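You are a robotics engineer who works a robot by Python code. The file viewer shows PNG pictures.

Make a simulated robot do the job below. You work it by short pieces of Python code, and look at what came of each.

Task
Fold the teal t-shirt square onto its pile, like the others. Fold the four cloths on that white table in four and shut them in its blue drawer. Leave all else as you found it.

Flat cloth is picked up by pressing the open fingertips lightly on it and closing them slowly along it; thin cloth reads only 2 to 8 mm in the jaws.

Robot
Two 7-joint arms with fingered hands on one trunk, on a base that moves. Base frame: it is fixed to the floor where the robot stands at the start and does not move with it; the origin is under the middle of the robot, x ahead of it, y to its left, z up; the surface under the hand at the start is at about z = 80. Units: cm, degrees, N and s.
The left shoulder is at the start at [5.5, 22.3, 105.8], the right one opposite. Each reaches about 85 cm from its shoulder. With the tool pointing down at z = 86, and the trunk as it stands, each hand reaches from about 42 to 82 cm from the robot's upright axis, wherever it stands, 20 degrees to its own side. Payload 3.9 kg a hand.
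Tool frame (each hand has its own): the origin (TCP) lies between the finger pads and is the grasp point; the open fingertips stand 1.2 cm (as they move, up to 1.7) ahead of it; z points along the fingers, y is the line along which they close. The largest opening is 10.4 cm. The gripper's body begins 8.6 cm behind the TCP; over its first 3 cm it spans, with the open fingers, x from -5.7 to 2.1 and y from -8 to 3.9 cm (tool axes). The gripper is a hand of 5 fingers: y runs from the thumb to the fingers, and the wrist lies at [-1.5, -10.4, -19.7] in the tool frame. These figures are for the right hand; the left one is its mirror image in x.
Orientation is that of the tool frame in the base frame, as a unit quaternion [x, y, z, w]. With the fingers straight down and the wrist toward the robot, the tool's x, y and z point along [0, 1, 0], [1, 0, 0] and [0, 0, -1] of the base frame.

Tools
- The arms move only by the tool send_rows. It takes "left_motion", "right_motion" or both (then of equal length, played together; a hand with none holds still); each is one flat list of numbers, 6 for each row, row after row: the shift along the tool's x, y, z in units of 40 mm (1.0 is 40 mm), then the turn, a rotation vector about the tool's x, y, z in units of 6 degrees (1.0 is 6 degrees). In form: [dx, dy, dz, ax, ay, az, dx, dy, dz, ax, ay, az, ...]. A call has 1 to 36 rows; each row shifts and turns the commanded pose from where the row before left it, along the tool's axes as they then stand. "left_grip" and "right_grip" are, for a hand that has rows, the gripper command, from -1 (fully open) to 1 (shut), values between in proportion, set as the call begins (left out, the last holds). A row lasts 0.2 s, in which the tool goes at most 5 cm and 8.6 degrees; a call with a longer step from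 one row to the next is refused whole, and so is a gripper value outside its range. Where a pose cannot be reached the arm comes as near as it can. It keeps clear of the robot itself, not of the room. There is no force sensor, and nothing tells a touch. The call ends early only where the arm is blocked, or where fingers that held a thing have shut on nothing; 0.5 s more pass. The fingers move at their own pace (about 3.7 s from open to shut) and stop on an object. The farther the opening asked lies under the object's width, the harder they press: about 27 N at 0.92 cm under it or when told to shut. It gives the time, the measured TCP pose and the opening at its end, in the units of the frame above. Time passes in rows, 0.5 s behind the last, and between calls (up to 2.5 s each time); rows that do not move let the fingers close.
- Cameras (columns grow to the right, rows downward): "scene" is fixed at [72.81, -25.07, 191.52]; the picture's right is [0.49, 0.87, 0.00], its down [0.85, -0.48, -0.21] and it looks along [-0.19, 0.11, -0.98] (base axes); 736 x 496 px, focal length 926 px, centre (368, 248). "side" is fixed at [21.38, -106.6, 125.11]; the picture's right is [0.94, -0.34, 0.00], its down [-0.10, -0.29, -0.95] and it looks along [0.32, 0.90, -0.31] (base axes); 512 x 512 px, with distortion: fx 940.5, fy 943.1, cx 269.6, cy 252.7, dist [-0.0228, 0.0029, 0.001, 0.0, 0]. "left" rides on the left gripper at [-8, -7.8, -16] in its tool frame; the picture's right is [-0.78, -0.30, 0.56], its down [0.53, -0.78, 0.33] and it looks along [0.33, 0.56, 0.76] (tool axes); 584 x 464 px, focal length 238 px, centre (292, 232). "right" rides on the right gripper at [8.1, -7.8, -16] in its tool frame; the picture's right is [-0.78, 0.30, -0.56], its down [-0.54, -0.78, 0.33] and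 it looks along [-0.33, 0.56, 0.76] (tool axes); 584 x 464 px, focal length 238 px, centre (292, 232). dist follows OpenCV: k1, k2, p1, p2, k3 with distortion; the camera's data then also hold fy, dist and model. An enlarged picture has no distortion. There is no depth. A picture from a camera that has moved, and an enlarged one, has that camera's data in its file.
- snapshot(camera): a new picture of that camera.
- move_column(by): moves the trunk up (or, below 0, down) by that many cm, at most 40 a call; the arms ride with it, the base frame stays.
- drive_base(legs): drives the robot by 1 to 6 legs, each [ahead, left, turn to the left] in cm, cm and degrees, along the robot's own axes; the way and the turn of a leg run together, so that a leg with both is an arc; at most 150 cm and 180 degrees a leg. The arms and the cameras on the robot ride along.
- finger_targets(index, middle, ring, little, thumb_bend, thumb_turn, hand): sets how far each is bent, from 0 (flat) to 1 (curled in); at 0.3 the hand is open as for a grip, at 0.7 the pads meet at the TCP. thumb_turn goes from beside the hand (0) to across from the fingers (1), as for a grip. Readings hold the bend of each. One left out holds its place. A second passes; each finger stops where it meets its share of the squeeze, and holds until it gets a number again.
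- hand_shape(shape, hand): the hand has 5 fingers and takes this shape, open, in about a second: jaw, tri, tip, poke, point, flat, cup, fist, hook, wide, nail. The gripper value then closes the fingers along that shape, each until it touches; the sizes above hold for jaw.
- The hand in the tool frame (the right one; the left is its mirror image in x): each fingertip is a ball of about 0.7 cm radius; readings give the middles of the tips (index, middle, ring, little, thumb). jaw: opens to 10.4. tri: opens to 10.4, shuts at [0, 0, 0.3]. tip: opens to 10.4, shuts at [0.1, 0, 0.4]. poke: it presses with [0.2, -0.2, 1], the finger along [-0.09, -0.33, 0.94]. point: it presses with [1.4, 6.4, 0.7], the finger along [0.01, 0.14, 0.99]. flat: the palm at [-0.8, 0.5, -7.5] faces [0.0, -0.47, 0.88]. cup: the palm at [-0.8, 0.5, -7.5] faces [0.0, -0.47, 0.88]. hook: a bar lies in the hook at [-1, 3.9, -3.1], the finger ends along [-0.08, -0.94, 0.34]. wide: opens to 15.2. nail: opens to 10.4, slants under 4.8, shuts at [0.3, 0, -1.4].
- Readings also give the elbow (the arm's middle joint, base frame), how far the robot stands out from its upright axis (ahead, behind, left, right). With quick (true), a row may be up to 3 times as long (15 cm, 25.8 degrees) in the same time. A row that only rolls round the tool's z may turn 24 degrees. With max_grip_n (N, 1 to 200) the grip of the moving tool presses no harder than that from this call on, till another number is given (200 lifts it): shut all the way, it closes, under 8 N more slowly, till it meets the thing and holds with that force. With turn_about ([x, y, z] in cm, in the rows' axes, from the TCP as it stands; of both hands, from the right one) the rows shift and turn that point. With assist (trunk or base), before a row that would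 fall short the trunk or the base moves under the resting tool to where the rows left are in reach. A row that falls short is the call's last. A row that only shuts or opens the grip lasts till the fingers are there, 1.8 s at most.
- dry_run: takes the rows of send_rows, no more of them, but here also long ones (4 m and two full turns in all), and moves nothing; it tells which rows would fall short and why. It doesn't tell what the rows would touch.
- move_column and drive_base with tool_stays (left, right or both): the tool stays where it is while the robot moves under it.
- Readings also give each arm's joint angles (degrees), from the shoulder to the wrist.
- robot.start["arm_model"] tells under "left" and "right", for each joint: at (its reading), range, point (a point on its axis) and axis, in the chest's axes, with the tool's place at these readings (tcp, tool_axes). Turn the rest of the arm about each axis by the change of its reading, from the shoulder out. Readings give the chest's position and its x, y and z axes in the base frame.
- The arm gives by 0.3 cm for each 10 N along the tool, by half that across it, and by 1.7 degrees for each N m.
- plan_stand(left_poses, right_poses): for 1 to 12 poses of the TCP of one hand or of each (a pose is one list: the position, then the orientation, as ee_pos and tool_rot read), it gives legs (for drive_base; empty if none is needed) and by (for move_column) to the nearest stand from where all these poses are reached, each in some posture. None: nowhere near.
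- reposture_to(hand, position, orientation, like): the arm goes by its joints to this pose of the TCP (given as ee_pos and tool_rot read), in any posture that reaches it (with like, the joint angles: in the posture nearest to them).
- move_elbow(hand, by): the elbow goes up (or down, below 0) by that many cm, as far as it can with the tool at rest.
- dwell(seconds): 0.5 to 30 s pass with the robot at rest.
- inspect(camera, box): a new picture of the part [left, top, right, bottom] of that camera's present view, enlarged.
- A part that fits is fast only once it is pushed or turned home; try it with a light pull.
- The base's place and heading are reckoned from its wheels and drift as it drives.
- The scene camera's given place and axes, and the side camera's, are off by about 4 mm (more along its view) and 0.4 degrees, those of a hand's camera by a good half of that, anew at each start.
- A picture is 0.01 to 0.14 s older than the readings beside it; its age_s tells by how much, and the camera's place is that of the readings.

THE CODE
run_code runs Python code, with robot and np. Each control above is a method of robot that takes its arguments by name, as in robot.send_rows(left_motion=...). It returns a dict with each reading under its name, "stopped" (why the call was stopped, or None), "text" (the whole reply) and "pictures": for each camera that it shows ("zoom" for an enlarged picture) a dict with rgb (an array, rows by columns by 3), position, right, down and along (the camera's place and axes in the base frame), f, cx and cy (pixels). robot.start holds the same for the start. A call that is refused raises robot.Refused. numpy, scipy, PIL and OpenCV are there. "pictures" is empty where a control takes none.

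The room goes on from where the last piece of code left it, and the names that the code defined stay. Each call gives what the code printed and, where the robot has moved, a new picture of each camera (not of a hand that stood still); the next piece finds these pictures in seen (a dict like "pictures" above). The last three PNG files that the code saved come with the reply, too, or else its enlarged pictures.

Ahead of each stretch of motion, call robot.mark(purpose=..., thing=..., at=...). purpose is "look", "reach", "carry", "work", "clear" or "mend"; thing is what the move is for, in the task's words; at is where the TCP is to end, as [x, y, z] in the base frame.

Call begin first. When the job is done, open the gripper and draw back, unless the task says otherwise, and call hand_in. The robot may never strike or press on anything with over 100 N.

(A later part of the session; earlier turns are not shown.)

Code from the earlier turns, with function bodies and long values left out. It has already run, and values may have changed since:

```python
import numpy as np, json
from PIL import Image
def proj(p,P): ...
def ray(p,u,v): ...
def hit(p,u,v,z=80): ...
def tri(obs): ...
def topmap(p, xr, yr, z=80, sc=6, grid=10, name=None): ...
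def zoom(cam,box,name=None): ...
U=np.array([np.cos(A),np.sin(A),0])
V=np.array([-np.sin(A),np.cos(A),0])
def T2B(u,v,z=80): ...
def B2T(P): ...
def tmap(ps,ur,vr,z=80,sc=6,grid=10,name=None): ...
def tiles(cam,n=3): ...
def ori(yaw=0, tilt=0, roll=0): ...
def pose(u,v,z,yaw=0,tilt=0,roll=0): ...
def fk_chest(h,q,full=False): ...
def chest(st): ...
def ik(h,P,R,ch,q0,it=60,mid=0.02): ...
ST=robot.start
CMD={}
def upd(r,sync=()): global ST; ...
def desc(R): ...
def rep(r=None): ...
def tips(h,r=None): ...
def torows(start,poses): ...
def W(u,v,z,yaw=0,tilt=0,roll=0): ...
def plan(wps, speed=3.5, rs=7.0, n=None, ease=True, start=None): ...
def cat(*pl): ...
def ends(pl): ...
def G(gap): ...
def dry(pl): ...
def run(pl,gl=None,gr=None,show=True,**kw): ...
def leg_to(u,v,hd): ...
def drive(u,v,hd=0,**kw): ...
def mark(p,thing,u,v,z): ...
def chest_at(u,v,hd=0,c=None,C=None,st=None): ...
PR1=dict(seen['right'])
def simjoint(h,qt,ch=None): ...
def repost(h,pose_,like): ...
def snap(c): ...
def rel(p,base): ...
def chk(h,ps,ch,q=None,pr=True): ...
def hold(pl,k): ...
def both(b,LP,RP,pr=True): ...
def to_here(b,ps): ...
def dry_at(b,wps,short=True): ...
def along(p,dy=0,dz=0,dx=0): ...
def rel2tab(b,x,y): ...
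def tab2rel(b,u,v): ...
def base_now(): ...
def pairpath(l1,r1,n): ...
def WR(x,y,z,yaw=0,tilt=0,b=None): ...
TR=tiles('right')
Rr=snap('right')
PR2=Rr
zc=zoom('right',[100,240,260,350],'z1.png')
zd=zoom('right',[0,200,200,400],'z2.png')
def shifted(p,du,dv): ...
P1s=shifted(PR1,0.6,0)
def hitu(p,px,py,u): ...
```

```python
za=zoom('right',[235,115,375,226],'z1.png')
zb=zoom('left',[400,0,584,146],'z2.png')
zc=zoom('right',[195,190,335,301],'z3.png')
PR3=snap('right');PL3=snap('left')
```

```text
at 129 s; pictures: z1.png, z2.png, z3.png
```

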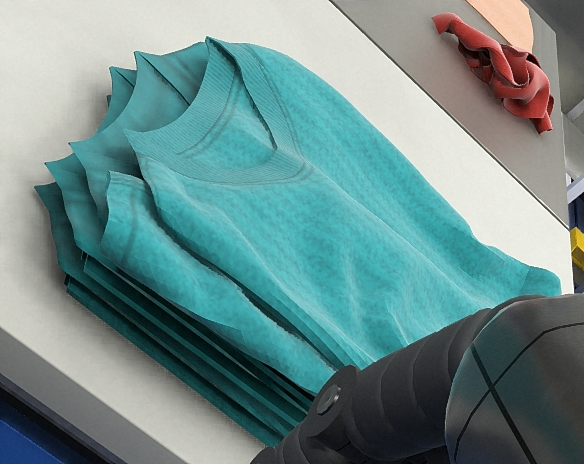

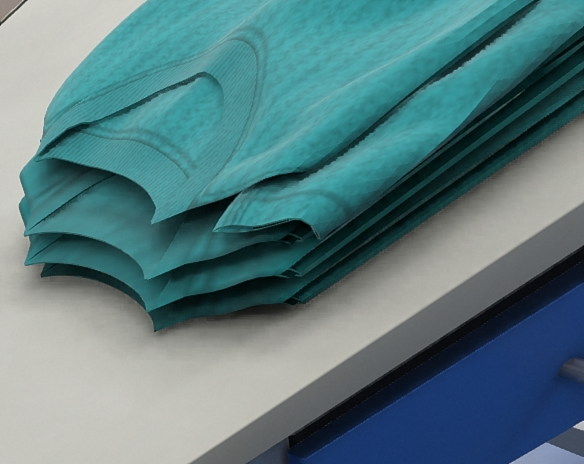

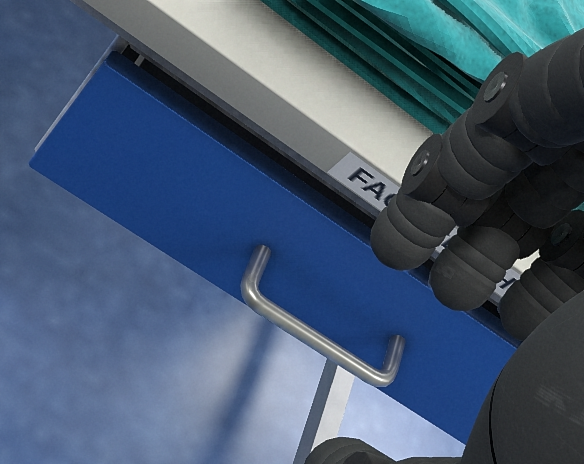

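```python
for n,o in [('new collar near',[(za,124,130),(zb,153,223)]),('new collar far',[(za,207,37),(zb,40,153)]),('pile collar near',[(za,69,143),(zb,146,281)]),('pile collar far',[(za,135,51),(zb,26,236)]),('hem outer corner',[(za,101,250),(zb,318,238)]),('hem inner',[(za,110,171),(zb,214,229)]),('pile shoulder top',[(za,88,255),(zb,297,238)]),('pile shoulder bottom',[(za,67,290),(zb,298,304)]),('drawer TL',[(zc,105,62),(zb,295,462)]),('handle root L',[(zc,264,249),(zb,567,370)])]:
    X,e=tri(o);print(n,B2T(X).round(1),e)
print('edge',B2T(hit(PR3,0,22,80)).round(1),B2T(hit(PR3,200,172,80)).round(1),B2T(hit(zc,133,0,80)).round(1),B2T(hit(zc,395,180,80)).round(1))
for u in (32.5,33,33.5): print(u,[hitu(zc,*uv,u).round(1) for uv in [(264,249),(398,339),(105,62),(30,165),(464,442)]])
```

```text
new collar near [ 46.2 -41.4  85.4] [np.float64(0.17), np.float64(0.17)]
new collar far [ 60.7 -42.5  87.2] [np.float64(0.07), np.float64(0.07)]
pile collar near [ 44.4 -39.3  83.4] [np.float64(0.21), np.float64(0.21)]
pile collar far [ 59.1 -39.1  83.5] [np.float64(0.24), np.float64(0.24)]
hem outer corner [ 36.2 -44.   84.5] [np.float64(0.16), np.float64(0.16)]
hem inner [ 41.4 -42.1  85.5] [np.float64(0.16), np.float64(0.16)]
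pile shoulder top [ 37.1 -43.8  83.8] [np.float64(0.48), np.float64(0.48)]
pile shoulder bottom [ 38.2 -44.1  79.4] [np.float64(0.12), np.float64(0.12)]
drawer TL [ 35.2 -41.   70.3] [np.float64(0.14), np.float64(0.14)]
handle root L [ 34.3 -57.   64.6] [np.float64(0.23), np.float64(0.23)]
edge [32.  4. 80.] [ 30.5 -33.8  80. ] [ 30.9 -40.3  80. ] [ 31.4 -57.9  80. ]
32.5 [array([ 32.5, -56.3,  67.1]), array([ 32.5, -68. ,  66.9]), array([ 32.5, -41. ,  73.3]), array([ 32.5, -41.1,  61.2]), array([ 32.5, -79.3,  60.9])]
33 [array([ 33. , -56.4,  66.5]), array([ 33. , -68.3,  66.3]), array([ 33. , -41. ,  72.7]), array([ 33. , -41.1,  60.6]), array([ 33. , -79.7,  60.2])]
33.5 [array([ 33.5, -56.6,  65.9]), array([ 33.5, -68.6,  65.7]), array([ 33.5, -41. ,  72.2]), array([ 33.5, -41.1,  59.9]), array([ 33.5, -80.2,  59.6])]
at 129 s; pictures: none, as the robot has not moved
```

```python
pl=plan({'right':[W(8,-55,87,0,35),W(19,-60.3,72,0,60)]},speed=4.2)
print(dry(pl));chk('right',[W(19,-60.3,72,0,60),W(29.5,-60.3,67.3,0,60),W(14,-60.3,67.3,0,60),W(-2,-60.3,67.3,0,60)],chest(ST))
print(dry(plan({'right':[W(8,-55,87,0,35),W(19,-60.3,72,0,60),W(29.5,-60.3,67.3,0,60),W(-2,-60.3,67.3,0,60)]},speed=4.5)))
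```

```text
right hand would fall short: row 2, 3, 4, 5, 6, 7, 8, 9, 10, 11 (row 2: joint 4 at its end (1 is at the shoulder); short by 0.9 cm and 1.0 degrees; another posture of the arm reaches the last pose; with assist the robot looks for a place from which the rows are in reach)
right fingertips at the last pose, as now bent (base frame): [[4.2, -63.0, 74.0], [3.7, -64.6, 74.0], [2.9, -66.2, 74.2], [1.7, -67.3, 75.0], [1.5, -62.9, 69.6]]
  right [ 19.  -60.3  72. ] [31, 43, -63, 99, -70, -56, 115] 0.0 0.0 el [-22. -83.  83.]
  right [ 29.5 -60.3  67.3] [39, 27, -58, 67, -84, -43, 132] 0.0 0.0 el [-17. -76.  80.]
  right [ 14.  -60.3  67.3] [15, 38, -51, 97, -86, -52, 120] 0.0 0.0 el [-29. -81.  79.]
  right [ -2.  -60.3  67.3] [-4, 48, -58, 112, -97, -69, 121] 0.0 0.0 el [-37. -85.  83.]
right hand would fall short: row 3, 4, 5, 6, 7, 8, 9, 10, 11, 12, 13, 14, 15, 16, 28, 29, 30, 31, 32, 33, 34 (row 3: joint 4 at its end (1 is at the shoulder); short by 1.2 cm and 2.0 degrees; another posture of the arm reaches the last pose; with assist the robot looks for a place from which the rows are in reach)
right fingertips at the last pose, as now bent (base frame): [[-16.2, -57.5, 69.3], [-16.6, -59.2, 69.3], [-17.4, -60.7, 69.5], [-18.7, -61.8, 70.2], [-18.9, -57.4, 64.9]]
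at 129 s; pictures: scene, side
```

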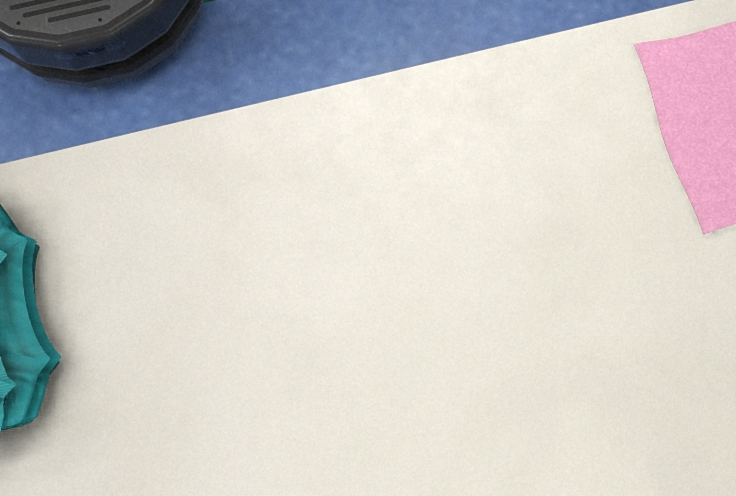

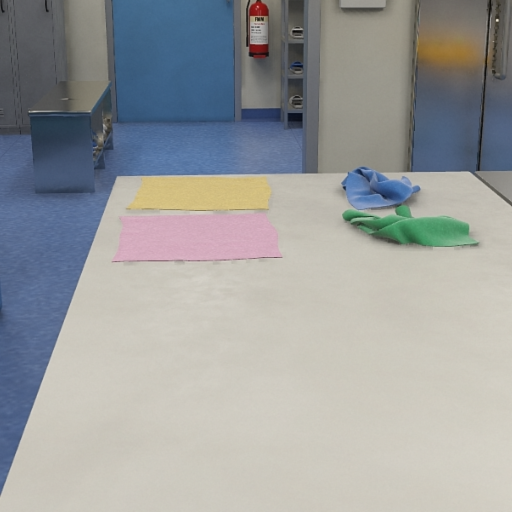

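```python
wp=[W(14,-53,95,0,15),W(20,-58.5,81,0,35),W(22,-60.3,71.5,0,50)]
print(dry(plan({'right':wp+[W(29.3,-60.3,67.3,0,50),W(-2,-60.3,67.3,0,50)]},speed=4.5)))
pl=plan({'right':wp},speed=4.2)
t=dry(pl);print(t)
if t.startswith('every'):
    run(pl,gr=3.6)
    zc2=zoom('right',[130,90,370,281],'z1.png')
```

```text
every row is in reach
right fingertips at the last pose, as now bent (base frame): [[-15.8, -57.6, 69.0], [-16.3, -59.3, 69.0], [-17.0, -60.8, 69.2], [-18.1, -62.0, 70.2], [-19.2, -57.3, 65.1]]
every row is in reach
right fingertips at the last pose, as now bent (base frame): [[7.3, -63.9, 73.2], [6.9, -65.5, 73.2], [6.1, -67.1, 73.5], [5.0, -68.2, 74.4], [3.9, -63.6, 69.4]]
t 132.8 stopped None | base [-37.8 -39.9] -0.7 chest [-45.34, -29.04, 106.16] [0.9498, -0.2682, -0.1609] [-18.0, 21.2] [63.0, 42.0, 62.0, 51.0]
  left [  5.    -5.97 105.97] cmd [  5.06  -5.82 105.89] dR 0.1 gap 3.38 q [143, 85, -96, 127, -97, 81, -138] el [-28.  15. 109.]
  right [ 21.92 -60.36  71.57] cmd [ 22.  -60.3  71.5] dR 0.1 gap 3.61 q [80, 42, -122, 100, -37, -74, 130] el [ -9. -83.  96.]
at 133 s; pictures: scene, right, side, z1.png
```

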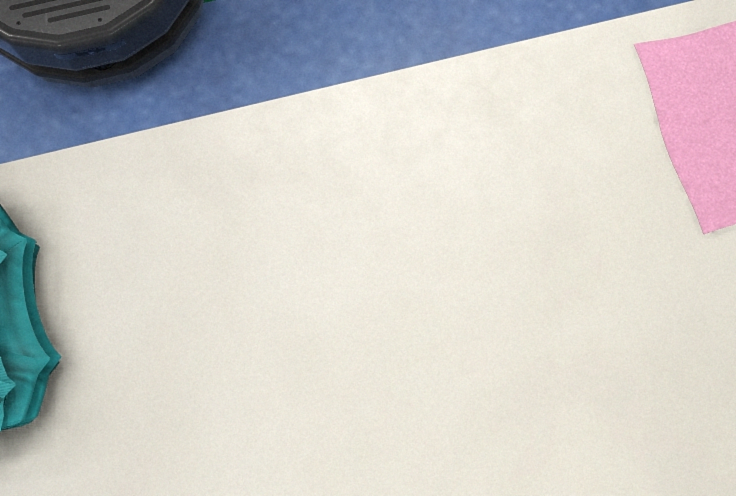

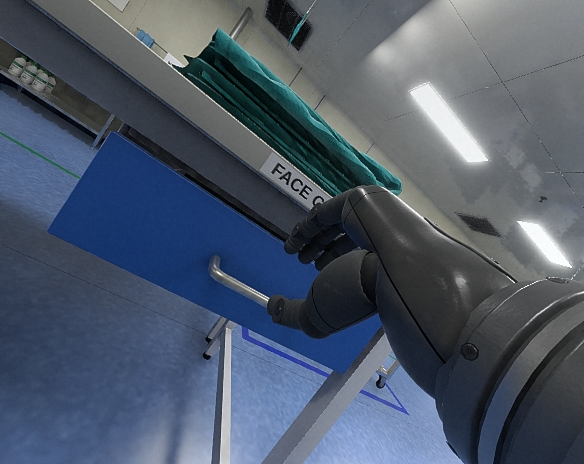

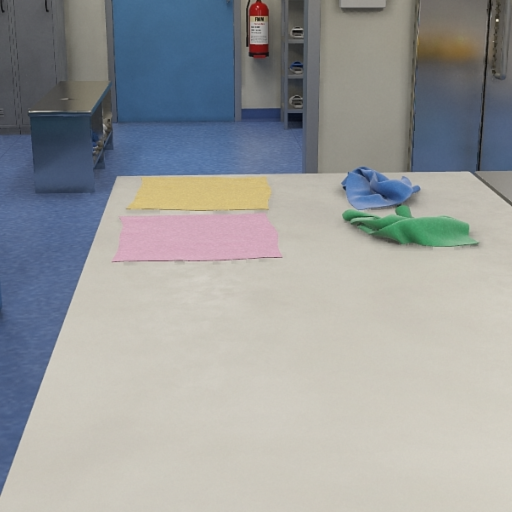

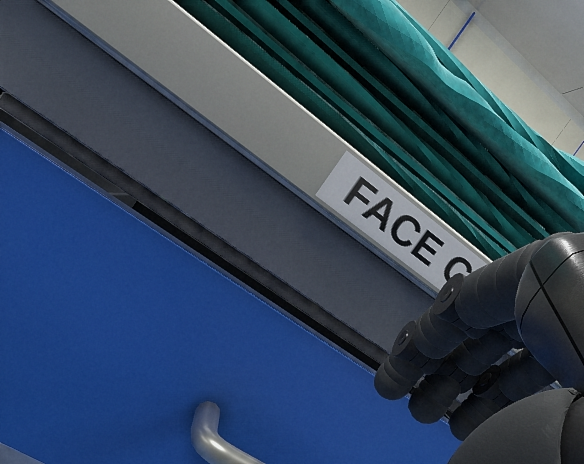

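```python
Rr=snap('right')
for n,o in [('root L',[(zc,264,249),(zc2,208,412)]),('bend L',[(zc,250,291),(zc2,207,446)]),('TL',[(zc,105,62),(Rr,112,131)]),('BL',[(zc,30,165),(Rr,47.5,231)]),('label',[(zc,349,152),(zc2,347,151)])]:
    X,e=tri(o);print(n,B2T(X).round(1),e)
X=hitu(Rr,343,374,32.6);print('BR',X.round(1))
```

```text
root L [ 33.6 -56.7  65.7] [np.float64(0.03), np.float64(0.03)]
bend L [ 30.1 -57.   65.6] [np.float64(0.05), np.float64(0.05)]
TL [ 33.8 -41.1  72. ] [np.float64(0.03), np.float64(0.03)]
BL [ 33.7 -41.1  59.7] [np.float64(0.01), np.float64(0.01)]
label [ 31.2 -54.7  79.9] [np.float64(0.08), np.float64(0.08)]
BR [ 32.6 -83.2  60.1]
at 133 s; pictures: none, as the robot has not moved
```

```python
pl=plan({'right':[W(26.5,-61.3,68.2,0,50),W(30.2,-61.3,65.3,0,50)]},speed=2.5)
run(pl,show=False)
run(hold({'right':[CMD['right']]},5),gr=0)
print(tips('right'))
za=zoom('right',[190,170,390,330],'z1.png')
```

```text
t 137.4 stopped None | base [-37.8 -39.9] -0.7 chest [-45.25, -29.03, 106.24] [0.9498, -0.2682, -0.1608] [-18.0, 21.2] [70.0, 42.0, 62.0, 45.0]
  left [  5.02  -5.93 105.96] cmd [  5.06  -5.82 105.89] dR 0.1 gap 3.38 q [143, 85, -96, 127, -97, 81, -138] el [-28.  15. 109.]
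  right [ 30.25 -61.24  65.21] cmd [ 30.2 -61.3  65.3] dR 0.9 gap 0.07 q [74, 30, -120, 69, -40, -61, 142] el [ -7. -77.  92.]
[[ 30.79 -60.95  65.41]
 [ 30.77 -62.44  65.34]
 [ 30.71 -64.    65.83]
 [ 29.64 -65.55  66.44]
 [ 29.83 -61.32  64.37]]
at 137 s; pictures: scene, right, side, z1.png
```

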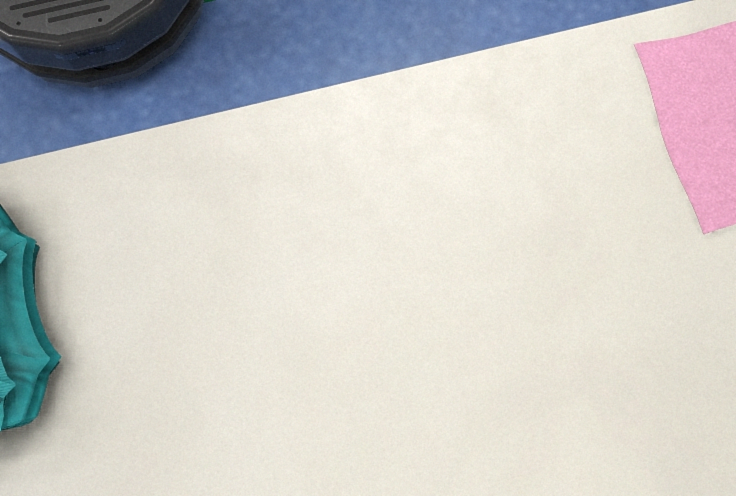

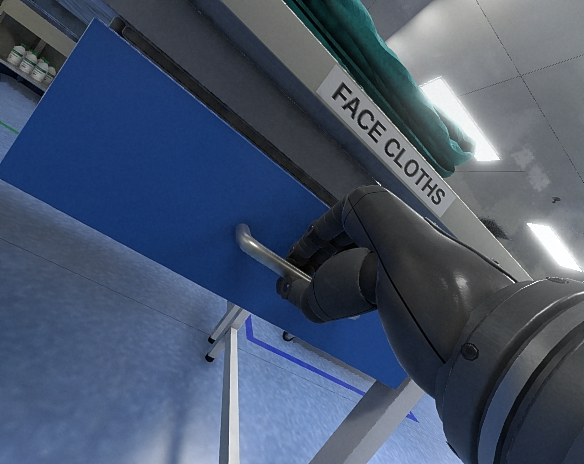

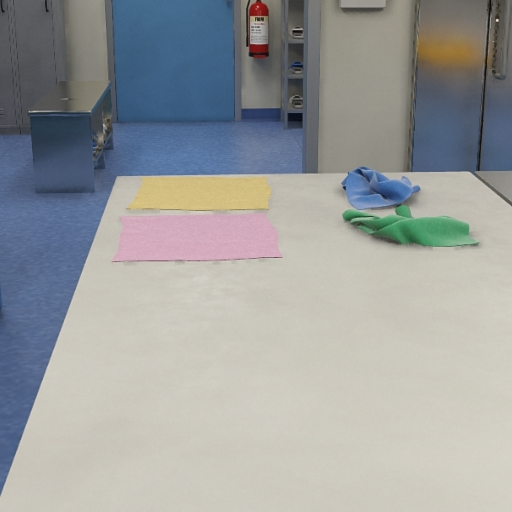

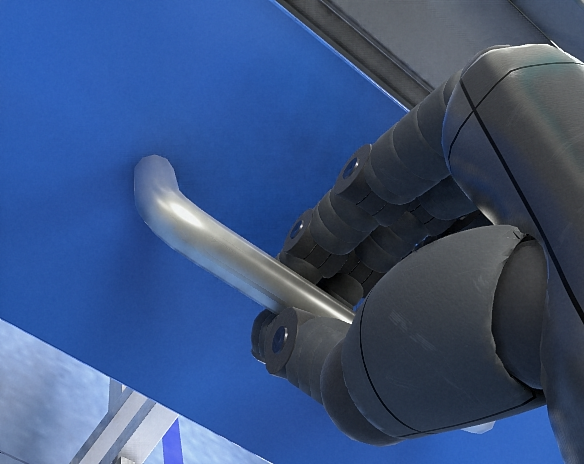

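```python
mark('work','blue drawer',0,-61.3,65.3)
run(plan({'right':[W(26.2,-61.3,65.3,0,50)]},speed=1.0))
if abs(B2T(ST['right_ee_pos'])[0]-26.2)<0.6:
    run(plan({'right':[W(10.2,-61.3,65.3,0,50)]},speed=2.2))
```

```text
t 139.0 stopped None | base [-37.8 -39.9] -0.7 chest [-45.27, -29.01, 106.23] [0.9498, -0.2683, -0.1607] [-18.0, 21.2] [66.0, 42.0, 62.0, 47.0]
  left [  5.02  -5.93 105.95] cmd [  5.06  -5.82 105.89] dR 0.1 gap 3.38 q [143, 85, -96, 127, -97, 81, -138] el [-28.  15. 109.]
  right [ 26.17 -61.2   65.23] cmd [ 26.2 -61.3  65.3] dR 1.2 gap 0.02 q [74, 34, -122, 79, -40, -67, 139] el [ -8. -79.  93.]
t 141.2 stopped None | base [-37.8 -39.9] -0.7 chest [-45.34, -28.97, 106.21] [0.9499, -0.2683, -0.1602] [-18.0, 21.2] [50.0, 42.0, 62.0, 52.0]
  left [  5.    -5.9  105.94] cmd [  5.06  -5.82 105.89] dR 0.1 gap 3.38 q [142, 85, -96, 127, -97, 81, -138] el [-28.  15. 109.]
  right [ 10.19 -61.14  65.23] cmd [ 10.2 -61.3  65.3] dR 1.1 gap 0.04 q [64, 45, -124, 106, -51, -87, 130] el [-13. -85.  91.]
at 141 s; pictures: scene, right, side
```

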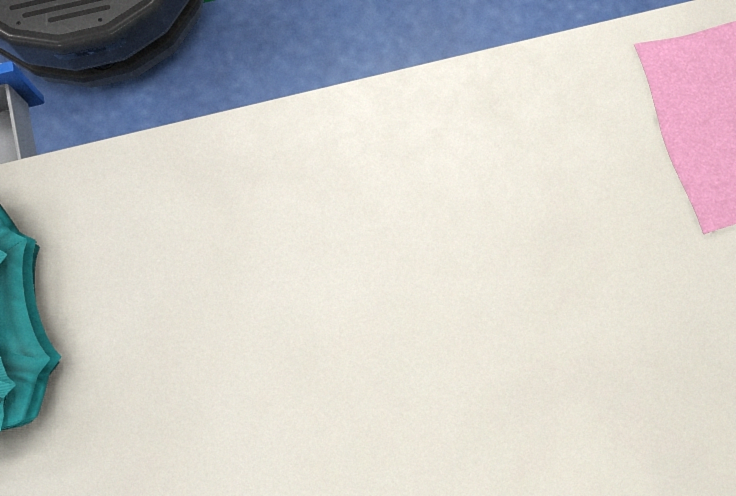

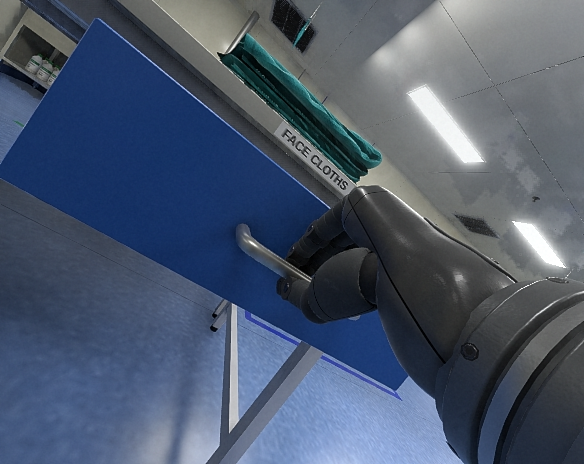

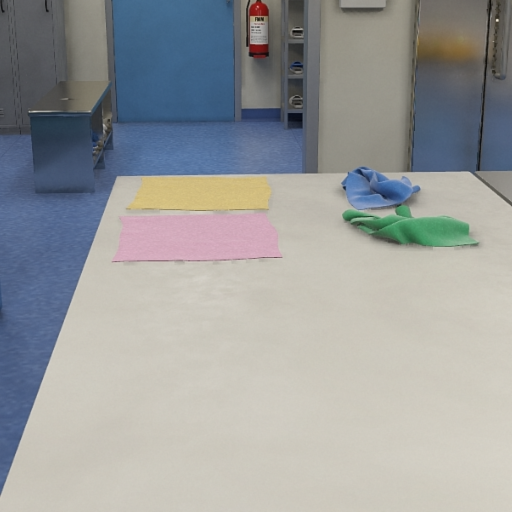

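```python
Ll=snap('left');Image.fromarray(Ll['rgb']).save('a.png')
za=zoom('left',[420,60,584,320],'z1.png')
zs=zoom('scene',[0,50,110,180],'z2.png')
```

```text
at 141 s; pictures: a.png, z1.png, z2.png
```

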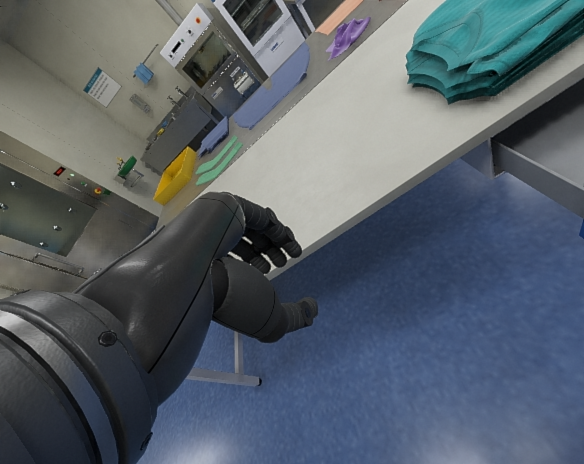

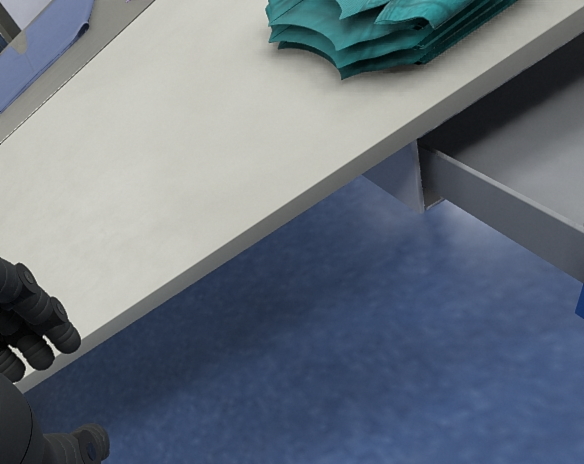

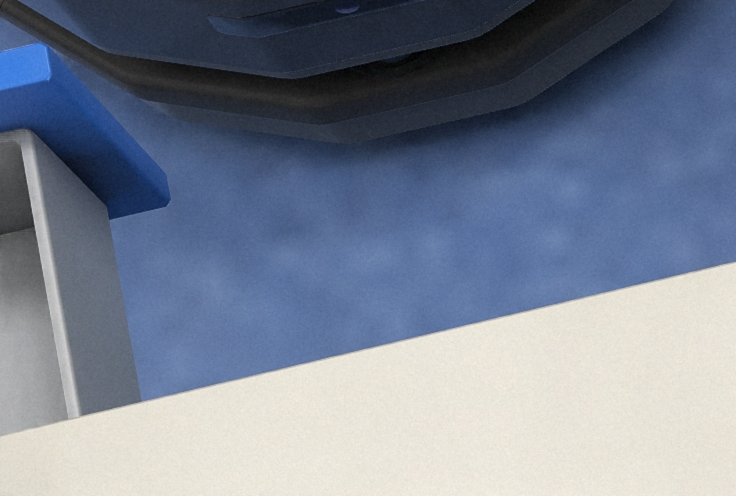

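```python
u=10.2
while u>-1.5:
    u-=2.0
    run(plan({'right':[W(u,-61.2,65.3,0,50)]},n=2,ease=False),show=False)
    lag=B2T(ST['right_ee_pos'])[0]-u;print(round(u,1),round(lag,2),ST['right_finger_gap'])
    if lag>0.3 or ST['right_finger_gap']>0.35: break
rep()
```

```text
8.2 -0.01 0.02
6.2 -0.01 0.02
4.2 -0.03 0.01
2.2 -0.07 0.0
0.2 -0.04 0.0
-1.8 1.37 0.0
t 146.8 stopped None | base [-37.7 -39.9] -0.6 chest [-44.89, -29.13, 106.1] [0.9494, -0.2672, -0.1653] [-18.0, 21.2] [48.0, 42.0, 62.0, 54.0]
  left [  5.18  -5.9  105.9 ] cmd [  5.06  -5.82 105.89] dR 0.1 gap 3.38 q [143, 85, -95, 128, -97, 81, -138] el [-28.  15. 109.]
  right [ -0.43 -61.2   65.17] cmd [ -1.8 -61.2  65.3] dR 1.3 gap 0.0 q [48, 51, -120, 116, -66, -95, 122] el [-20. -87.  88.]
at 147 s; pictures: scene, right, side
```

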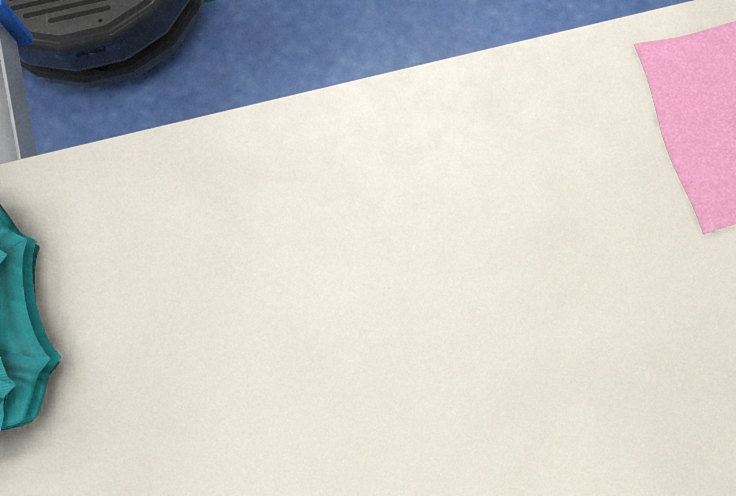

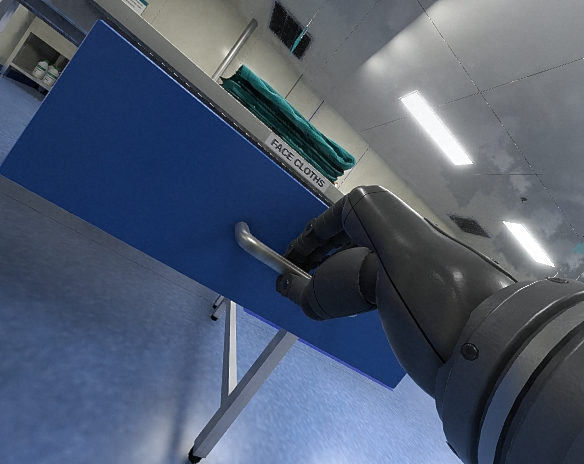

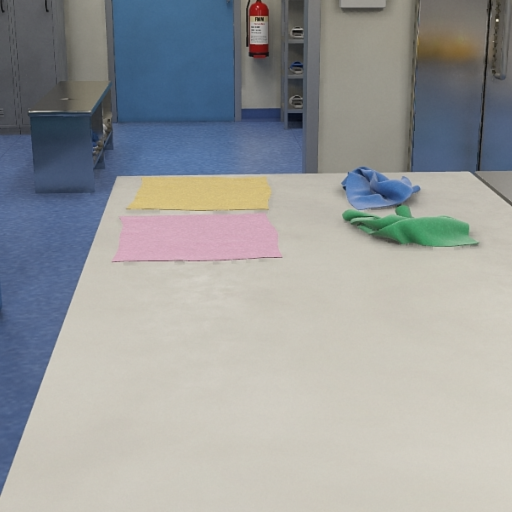

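```python
mark('clear','blue drawer',12,-58,98)
p1=hold(plan({'right':[W(0.1,-61.2,65.3,0,50)]},n=2,ease=False),3)
p2=plan({'right':[W(-3.2,-61.2,68,0,48),W(-2.5,-61.2,76,0,33),W(5,-60,86,0,14),W(12,-58,98,0,5)]},speed=4,start=ends(p1))
print(dry(cat(p1,p2)))
run(cat(p1,p2),gr=3.8)
```

```text
right hand would fall short: row 9, 10, 11, 12, 13, 14, 15, 16, 17 (row 9: joint 4 at its end (1 is at the shoulder); short by 1.9 cm and 3.0 degrees; another posture of the arm reaches the last pose; with assist the robot looks for a place from which the rows are in reach)
right fingertips at the last pose, as now bent (base frame): [[-2.9, -59.0, 97.7], [-3.4, -60.2, 97.6], [-3.6, -62.0, 98.0], [-4.3, -63.5, 99.1], [-4.5, -58.8, 97.8]]
!! time_s: 149.6
left_ee_pos: [3.15, -7.07, 106.03]
left_tool_rot: [0.795, 0.597, 0.064, 0.085]
left_finger_gap: 3.38
left_shape: jaw
left_bend: [0.56, 0.56, 0.56, 0.56, 0.57, 1.0]
left_fingertips: [[-0.64, 2.52, 0.43], [1.1, 2.45, 0.42], [2.78, 2.52, 0.06], [4.11, 2.72, -1.21], [0.09, -2.5, 0.31]]
left_joint angles: [142.7, 85.0, -95.6, 127.2, -97.0, 81.1, -137.5]
left_elbow: [-23.3, 21.6, 108.7]
right_ee_pos: [-18.77, -58.35, 74.3]
right_tool_rot: [0.754, 0.578, 0.19, 0.248]
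right_finger_gap: 3.86
right_shape: jaw
right_bend: [0.55, 0.55, 0.55, 0.55, 0.54, 1.0]
right_fingertips: [[0.6, 2.56, 0.41], [-1.14, 2.63, 0.39], [-2.69, 2.69, 0.03], [-4.21, 2.89, -1.28], [-0.03, -2.71, 0.35]]
right_joint angles: [57.0, 64.6, -116.1, 143.7, -48.5, -88.9, 106.9]
right_elbow: [-45.0, -82.4, 94.4]
right hand out of reach, approached as far as the arm can: row 9 (row 9: joint 4 at its end (1 is at the shoulder); short by 1.9 cm and 3.0 degrees)
right joints allow a turn about the tool's z of: [110.0, -70.0]
trunk travel left (down, up): [-18.0, 21.2]
robot x, y, heading: [-46.91, -28.6, -15.9]
stands out: [48.0, 42.0, 62.0, 58.0]
chest position: [-45.44, -29.04, 106.12]
chest axes: [[0.9499, -0.2682, -0.1605], [0.2717, 0.9624, -0.0004], [0.1546, -0.0432, 0.987]]
t 149.6 stopped None | base [-37.8 -39.9] -0.7 chest [-45.44, -29.04, 106.12] [0.9499, -0.2682, -0.1605] [-18.0, 21.2] [48.0, 42.0, 62.0, 58.0]
  left [  4.89  -6.   106.03] cmd [  5.06  -5.82 105.89] dR 0.2 gap 3.38 q [143, 85, -96, 127, -97, 81, -138] el [-28.  15. 109.]
  right [ -2.81 -61.23  74.3 ] cmd [ 12. -58.  98.] dR 31.4 gap 3.86 q [57, 65, -116, 144, -48, -89, 107] el [-22. -91.  94.]
Traceback (most recent call last):
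  File "code75", line 6, in <module>
    run(cat(p1,p2),gr=3.8)
    ~~~^^^^^^^^^^^^^^^^^^^
  File "code10", line 67, in run
    print('!!',r['text']); rep(r); upd(r,list(pl)); raise RuntimeError('stopped')
                                                    ^^^^^^^^^^^^^^^^^^^^^^^^^^^^^
RuntimeError: stopped
at 150 s; pictures: scene, right, left, side
```

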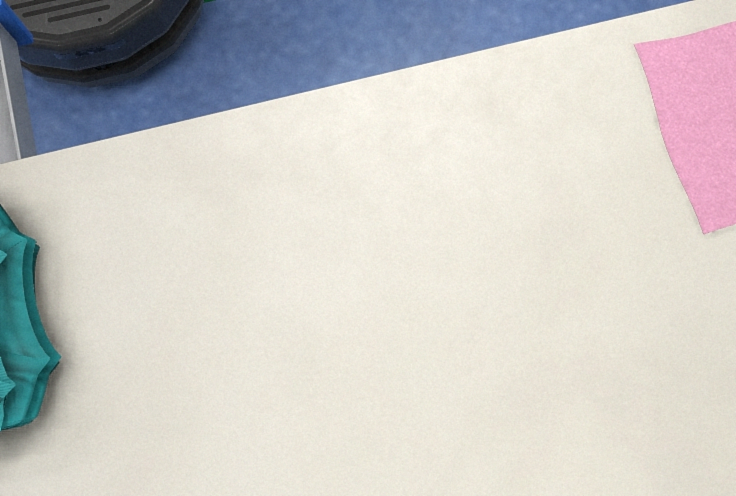

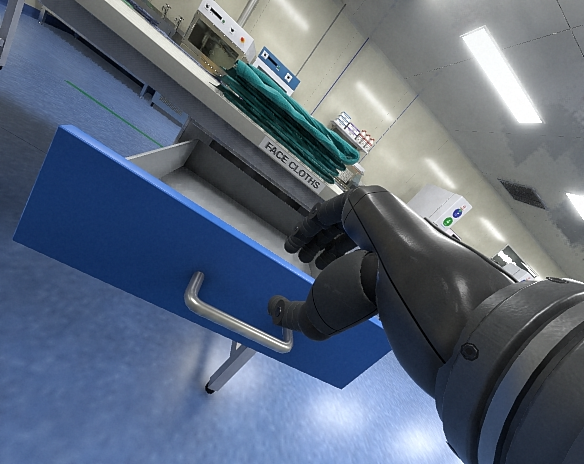

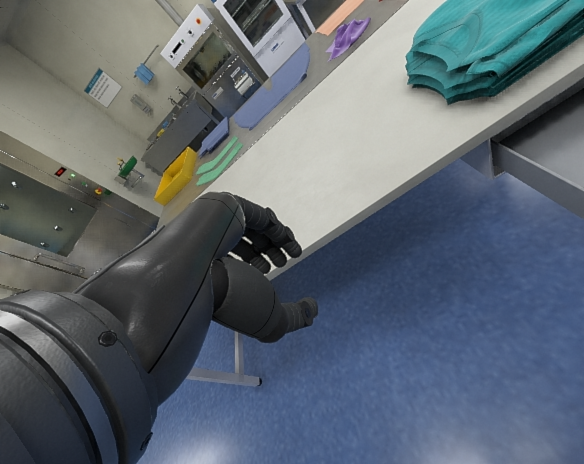

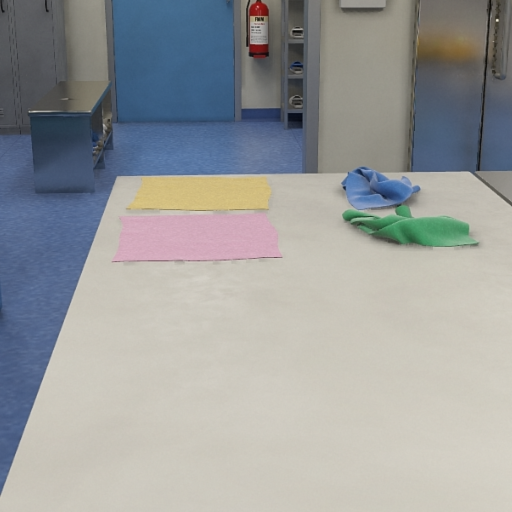

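```python
def go(pl,**kw):
    N=len(next(iter(pl.values())))
    if N<=36:
        t=dry(pl)
        if not t.startswith('every'): print(t); raise RuntimeError('dry run fails')
    return run(pl,**kw)
pl=plan({'right':[W(1.5,-61.2,77,0,27),W(8,-60.5,84,0,14),W(13,-58,97,0,5)]},speed=4)
go(pl)
TR=tiles('right')
tmap(TR,(-5,45),(-95,-30),z=61.5,sc=12,grid=5,name='a.png')
PR4=snap('right')
```

```text
right hand would fall short: row 1, 2, 3, 4, 5, 6, 7, 8, 9 (row 1: joint 4 at its end (1 is at the shoulder); short by 1.5 cm and 3.0 degrees; another posture of the arm reaches the last pose; with assist the robot looks for a place from which the rows are in reach)
right fingertips at the last pose, as now bent (base frame): [[0.1, -59.6, 96.8], [-0.4, -61.2, 96.8], [-0.8, -62.8, 97.2], [-1.1, -64.3, 98.5], [-5.2, -58.8, 96.5]]
Traceback (most recent call last):
  File "code76", line 9, in <module>
    go(pl)
    ~~^^^^
  File "code76", line 6, in go
    if not t.startswith('every'): print(t); raise RuntimeError('dry run fails')
                                            ^^^^^^^^^^^^^^^^^^^^^^^^^^^^^^^^^^^
RuntimeError: dry run fails
at 150 s; pictures: scene, side
```

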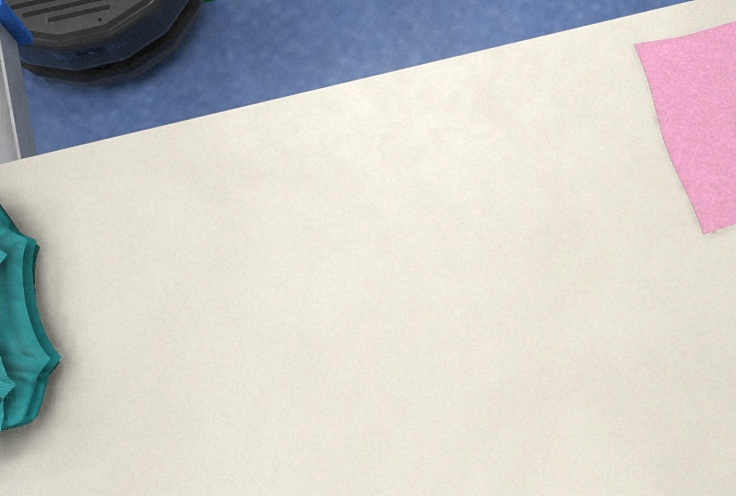

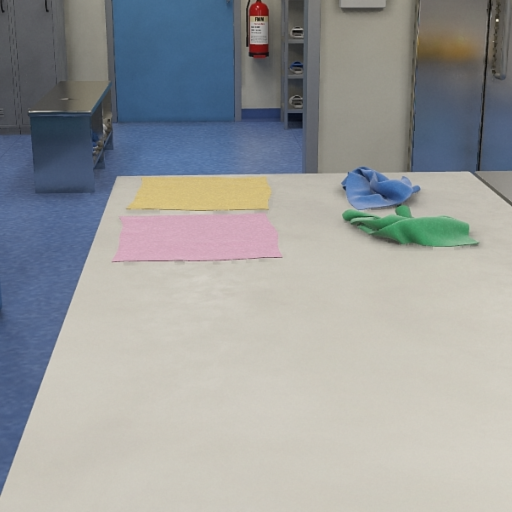

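```python
pl=plan({'right':[W(3,-59.5,76.3,0,34),W(11,-58,81,0,20),W(14,-57,97,0,5)]},speed=4)
go(pl)
TR=tiles('right')
tmap(TR,(-5,45),(-95,-30),z=61.5,sc=12,grid=5,name='a.png')
PR4=snap('right')
```

```text
t 152.1 stopped None | base [-37.8 -39.9] -0.7 chest [-45.37, -29.03, 106.22] [0.9499, -0.2683, -0.1601] [-18.0, 21.2] [58.0, 42.0, 62.0, 52.0]
  left [  5.    -5.98 105.96] cmd [  5.06  -5.82 105.89] dR 0.1 gap 3.38 q [142, 85, -96, 127, -97, 81, -138] el [-28.  15. 109.]
  right [ 14.09 -57.05  96.96] cmd [ 14. -57.  97.] dR 0.3 gap 3.86 q [108, 49, -81, 118, 64, -85, 68] el [-10. -86. 110.]
at 152 s; pictures: scene, right, side, a.png
```

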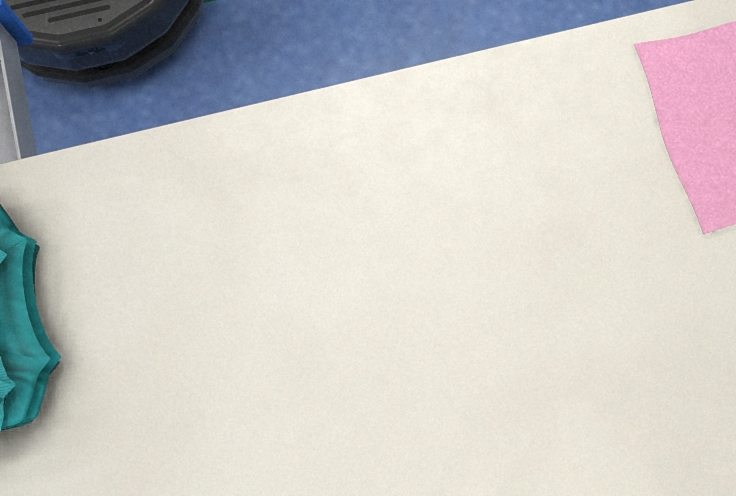

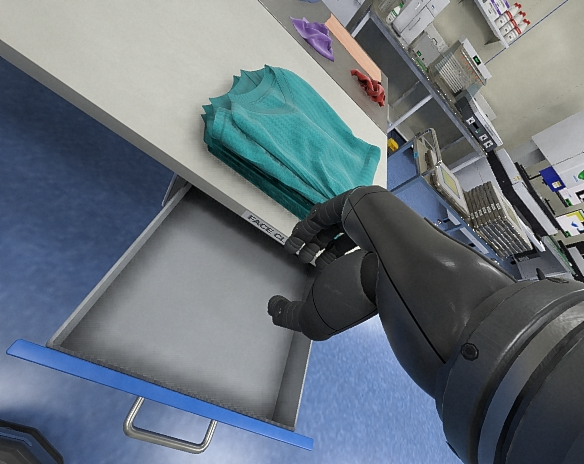

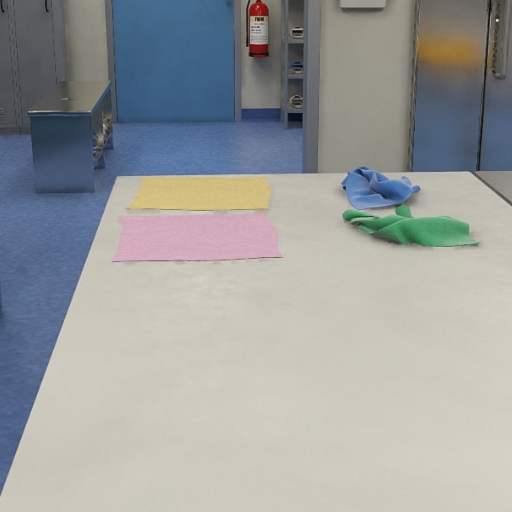

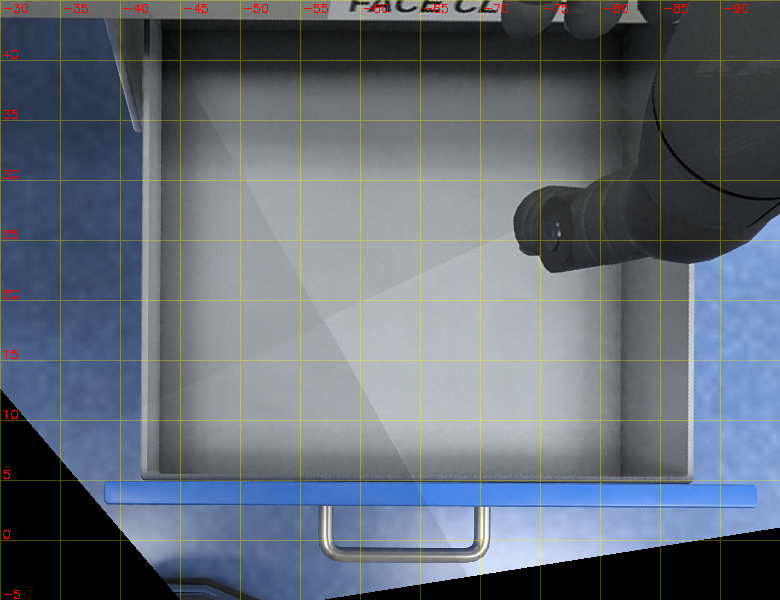

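```python
b=(-8,53,0);ch=chest_at(*b)
qf=np.array([108,49,-81,118,64,-85,68.])
for nm,LP,RP in [('left near',[W(50,53,81.3,-90)],[W(59.2,53,81.3,90)]),('left far',[W(59.2,53,81.3,-90)],[W(50,53,81.3,90)])]:
    print(nm);chk('left',LP,ch);chk('left',LP,ch,q=qf);chk('right',RP,ch)
b=(-38,-62,0);ch=chest_at(*b)
for z in (78,64):
  for v in (-52,-73):
    chk('left',[W(12,v,z,-90)],ch,q=qf);chk('right',[W(21.2,v,z,90)],ch)
tq,e,a,el=ik('left',*WR(50,22,98),chest(ST),qf);print(tq.round());simjoint('left',tq)
```

```text
left near
  left [50.  53.  81.3] [83, 11, -63, 56, -88, 76, -172] 4.03 60.1 el [29. 80. 97.]
  left [50.  53.  81.3] [83, 16, -67, 64, 95, -73, -49] 0.0 0.0 el [28. 83. 97.]
  right [59.2 53.  81.3] [94, -10, -55, 2, 91, -80, -83] 1.24 0.6 el [ 29.  38. 104.]
left far
  left [59.2 53.  81.3] [93, -7, -66, 7, -76, 76, -172] 5.5 89.8 el [ 30.  70. 103.]
  left [59.2 53.  81.3] [94, -10, -56, 2, 92, -79, -83] 1.37 0.7 el [ 29.  68. 104.]
  right [50.  53.  81.3] [82, 16, -67, 64, 95, -73, -49] 0.0 0.0 el [28. 23. 97.]
  left [ 12. -52.  78.] [74, 39, -68, 91, 97, -69, -46] 0.0 0.0 el [ -8. -20.  95.]
  right [ 21.2 -52.   78. ] [83, -2, -68, 44, 91, -69, -53] 0.0 0.0 el [ -1. -81.  97.]
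  left [ 12. -73.  78.] [79, 9, -75, 76, 85, -64, -30] 0.0 0.0 el [ -2. -37.  95.]
  right [ 21.2 -73.   78. ] [78, 27, -64, 63, 98, -76, -62] 0.0 0.0 el [ -4. -97.  96.]
  left [ 12. -52.  64.] [60, 33, -67, 79, 90, -61, -59] 0.0 0.0 el [-10. -23.  88.]
  right [ 21.2 -52.   64. ] [75, -17, -47, 7, 76, -62, -82] 0.07 0.2 el [ -4. -73.  94.]
  left [ 12. -73.  64.] [65, 4, -74, 62, 79, -56, -44] 0.0 0.0 el [ -5. -39.  88.]
  right [ 21.2 -73.   64. ] [66, 19, -59, 47, 92, -70, -77] 0.0 0.0 el [ -5. -93.  89.]
[114.  57. -84. 117.  73. -84.  61.]
[  4.8  -5.8 106. ] ('y', array([ 0.98, -0.02,  0.21]), 'z', array([ 0.21, -0.01, -0.98])) [-28.  15. 109.]
[  3.9 -18.9 109.7] ('y', array([1.  , 0.04, 0.05]), 'z', array([ 0.07, -0.66, -0.75])) [-27.  15. 110.]
[  2.3 -26.9 118.2] ('y', array([ 0.94, -0.04, -0.33]), 'z', array([-0.09, -0.99, -0.13])) [-25.  14. 111.]
[  4.3 -28.1 127.4] ('y', array([ 0.68, -0.38, -0.63]), 'z', array([ 0.04, -0.83,  0.55])) [-23.  13. 111.]
[ 10.4 -24.6 131.6] ('y', array([ 0.29, -0.8 , -0.53]), 'z', array([ 0.47, -0.36,  0.8 ])) [-21.  13. 112.]
[ 17.7 -20.1 128. ] ('y', array([ 0.11, -0.99, -0.04]), 'z', array([0.89, 0.08, 0.45])) [-19.  12. 112.]
[ 21.6 -17.6 118.4] ('y', array([ 0.34, -0.84,  0.42]), 'z', array([ 0.94,  0.26, -0.24])) [-17.  11. 112.]
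[ 19.6 -17.5 106.9] ('y', array([ 0.78, -0.45,  0.44]), 'z', array([ 0.56,  0.18, -0.81])) [-15.  10. 111.]
[ 12.5 -18.5  98. ] ('y', array([ 1.  , -0.01, -0.  ]), 'z', array([-0.,  0., -1.])) [-13.   9. 111.]
at 152 s; pictures: none, as the robot has not moved
```

```python
mark('reach','pink cloth',48,63,81)
try:
    repost('left',WR(52,20,99,0,5),[108,49,-81,118,64,-80,66])
except robot.Refused as e:
    print('refused',e)
```

```text
t 157.6 stopped None | base [-37.8 -39.9] -0.7 chest [-45.29, -29.12, 106.2] [0.9498, -0.2681, -0.1611] [-18.0, 21.2] [58.0, 42.0, 54.0, 52.0]
  left [ 14.45 -20.51  98.96] cmd [ 14.45 -20.51  98.96] dR 0.0 gap 3.38 q [109, 53, -78, 117, 67, -86, 62] el [-11.   7. 110.]
  right [ 14.09 -57.1   96.9 ] cmd [ 14. -57.  97.] dR 0.3 gap 3.86 q [108, 49, -81, 118, 64, -85, 68] el [-10. -86. 110.]
at 158 s; pictures: scene, left, side
```

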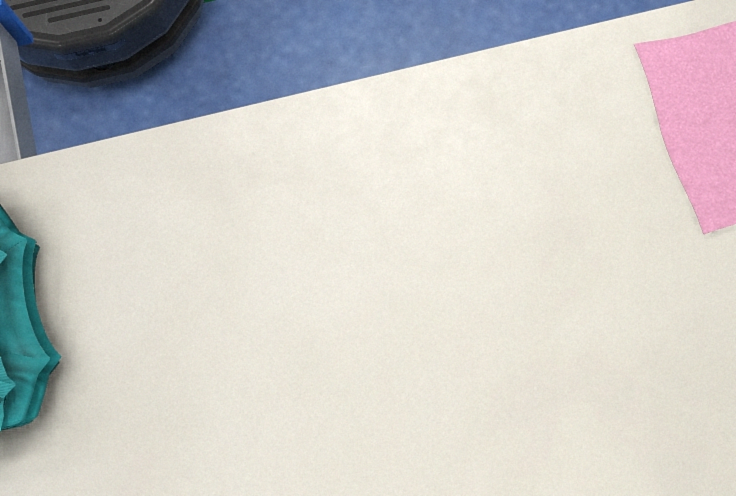

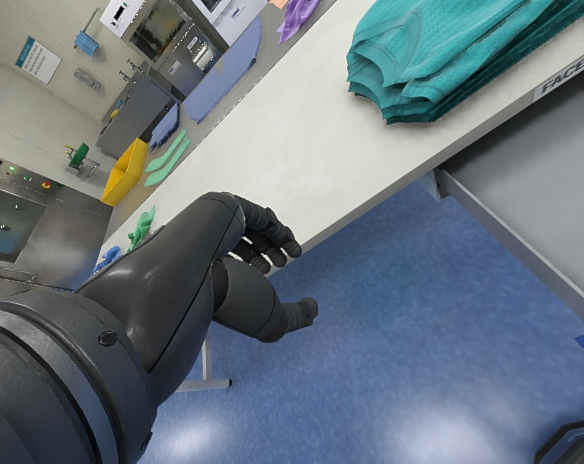

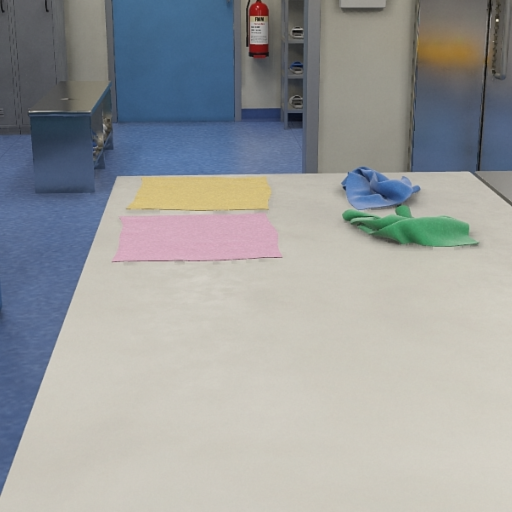

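```python
drive(-2,53,0)
TL=tiles('left');TR=tiles('right')
tmap(TR,(25,110),(20,105),z=80.1,sc=10,grid=5,name='a.png')
tmap(TL,(25,110),(20,105),z=80.1,sc=10,grid=5,name='b.png')
```

```text
t 162.9 stopped None | base [-1.1 54.2] 0.3 chest [14.71, 51.75, 106.2] [0.9542, -0.2523, -0.1609] [-18.0, 21.1] [58.0, 42.0, 54.0, 52.0]
  left [50.8  74.09 99.03] cmd [50.8  74.09 99.03] dR 0.0 gap 3.38 q [109, 53, -78, 117, 67, -86, 62] el [ 25. 101. 110.]
  right [51.06 37.49 96.91] cmd [51.06 37.49 96.91] dR 0.0 gap 3.86 q [108, 49, -81, 118, 64, -85, 68] el [ 27.   8. 110.]
at 163 s; pictures: scene, right, left, side, a.png, b.png
```

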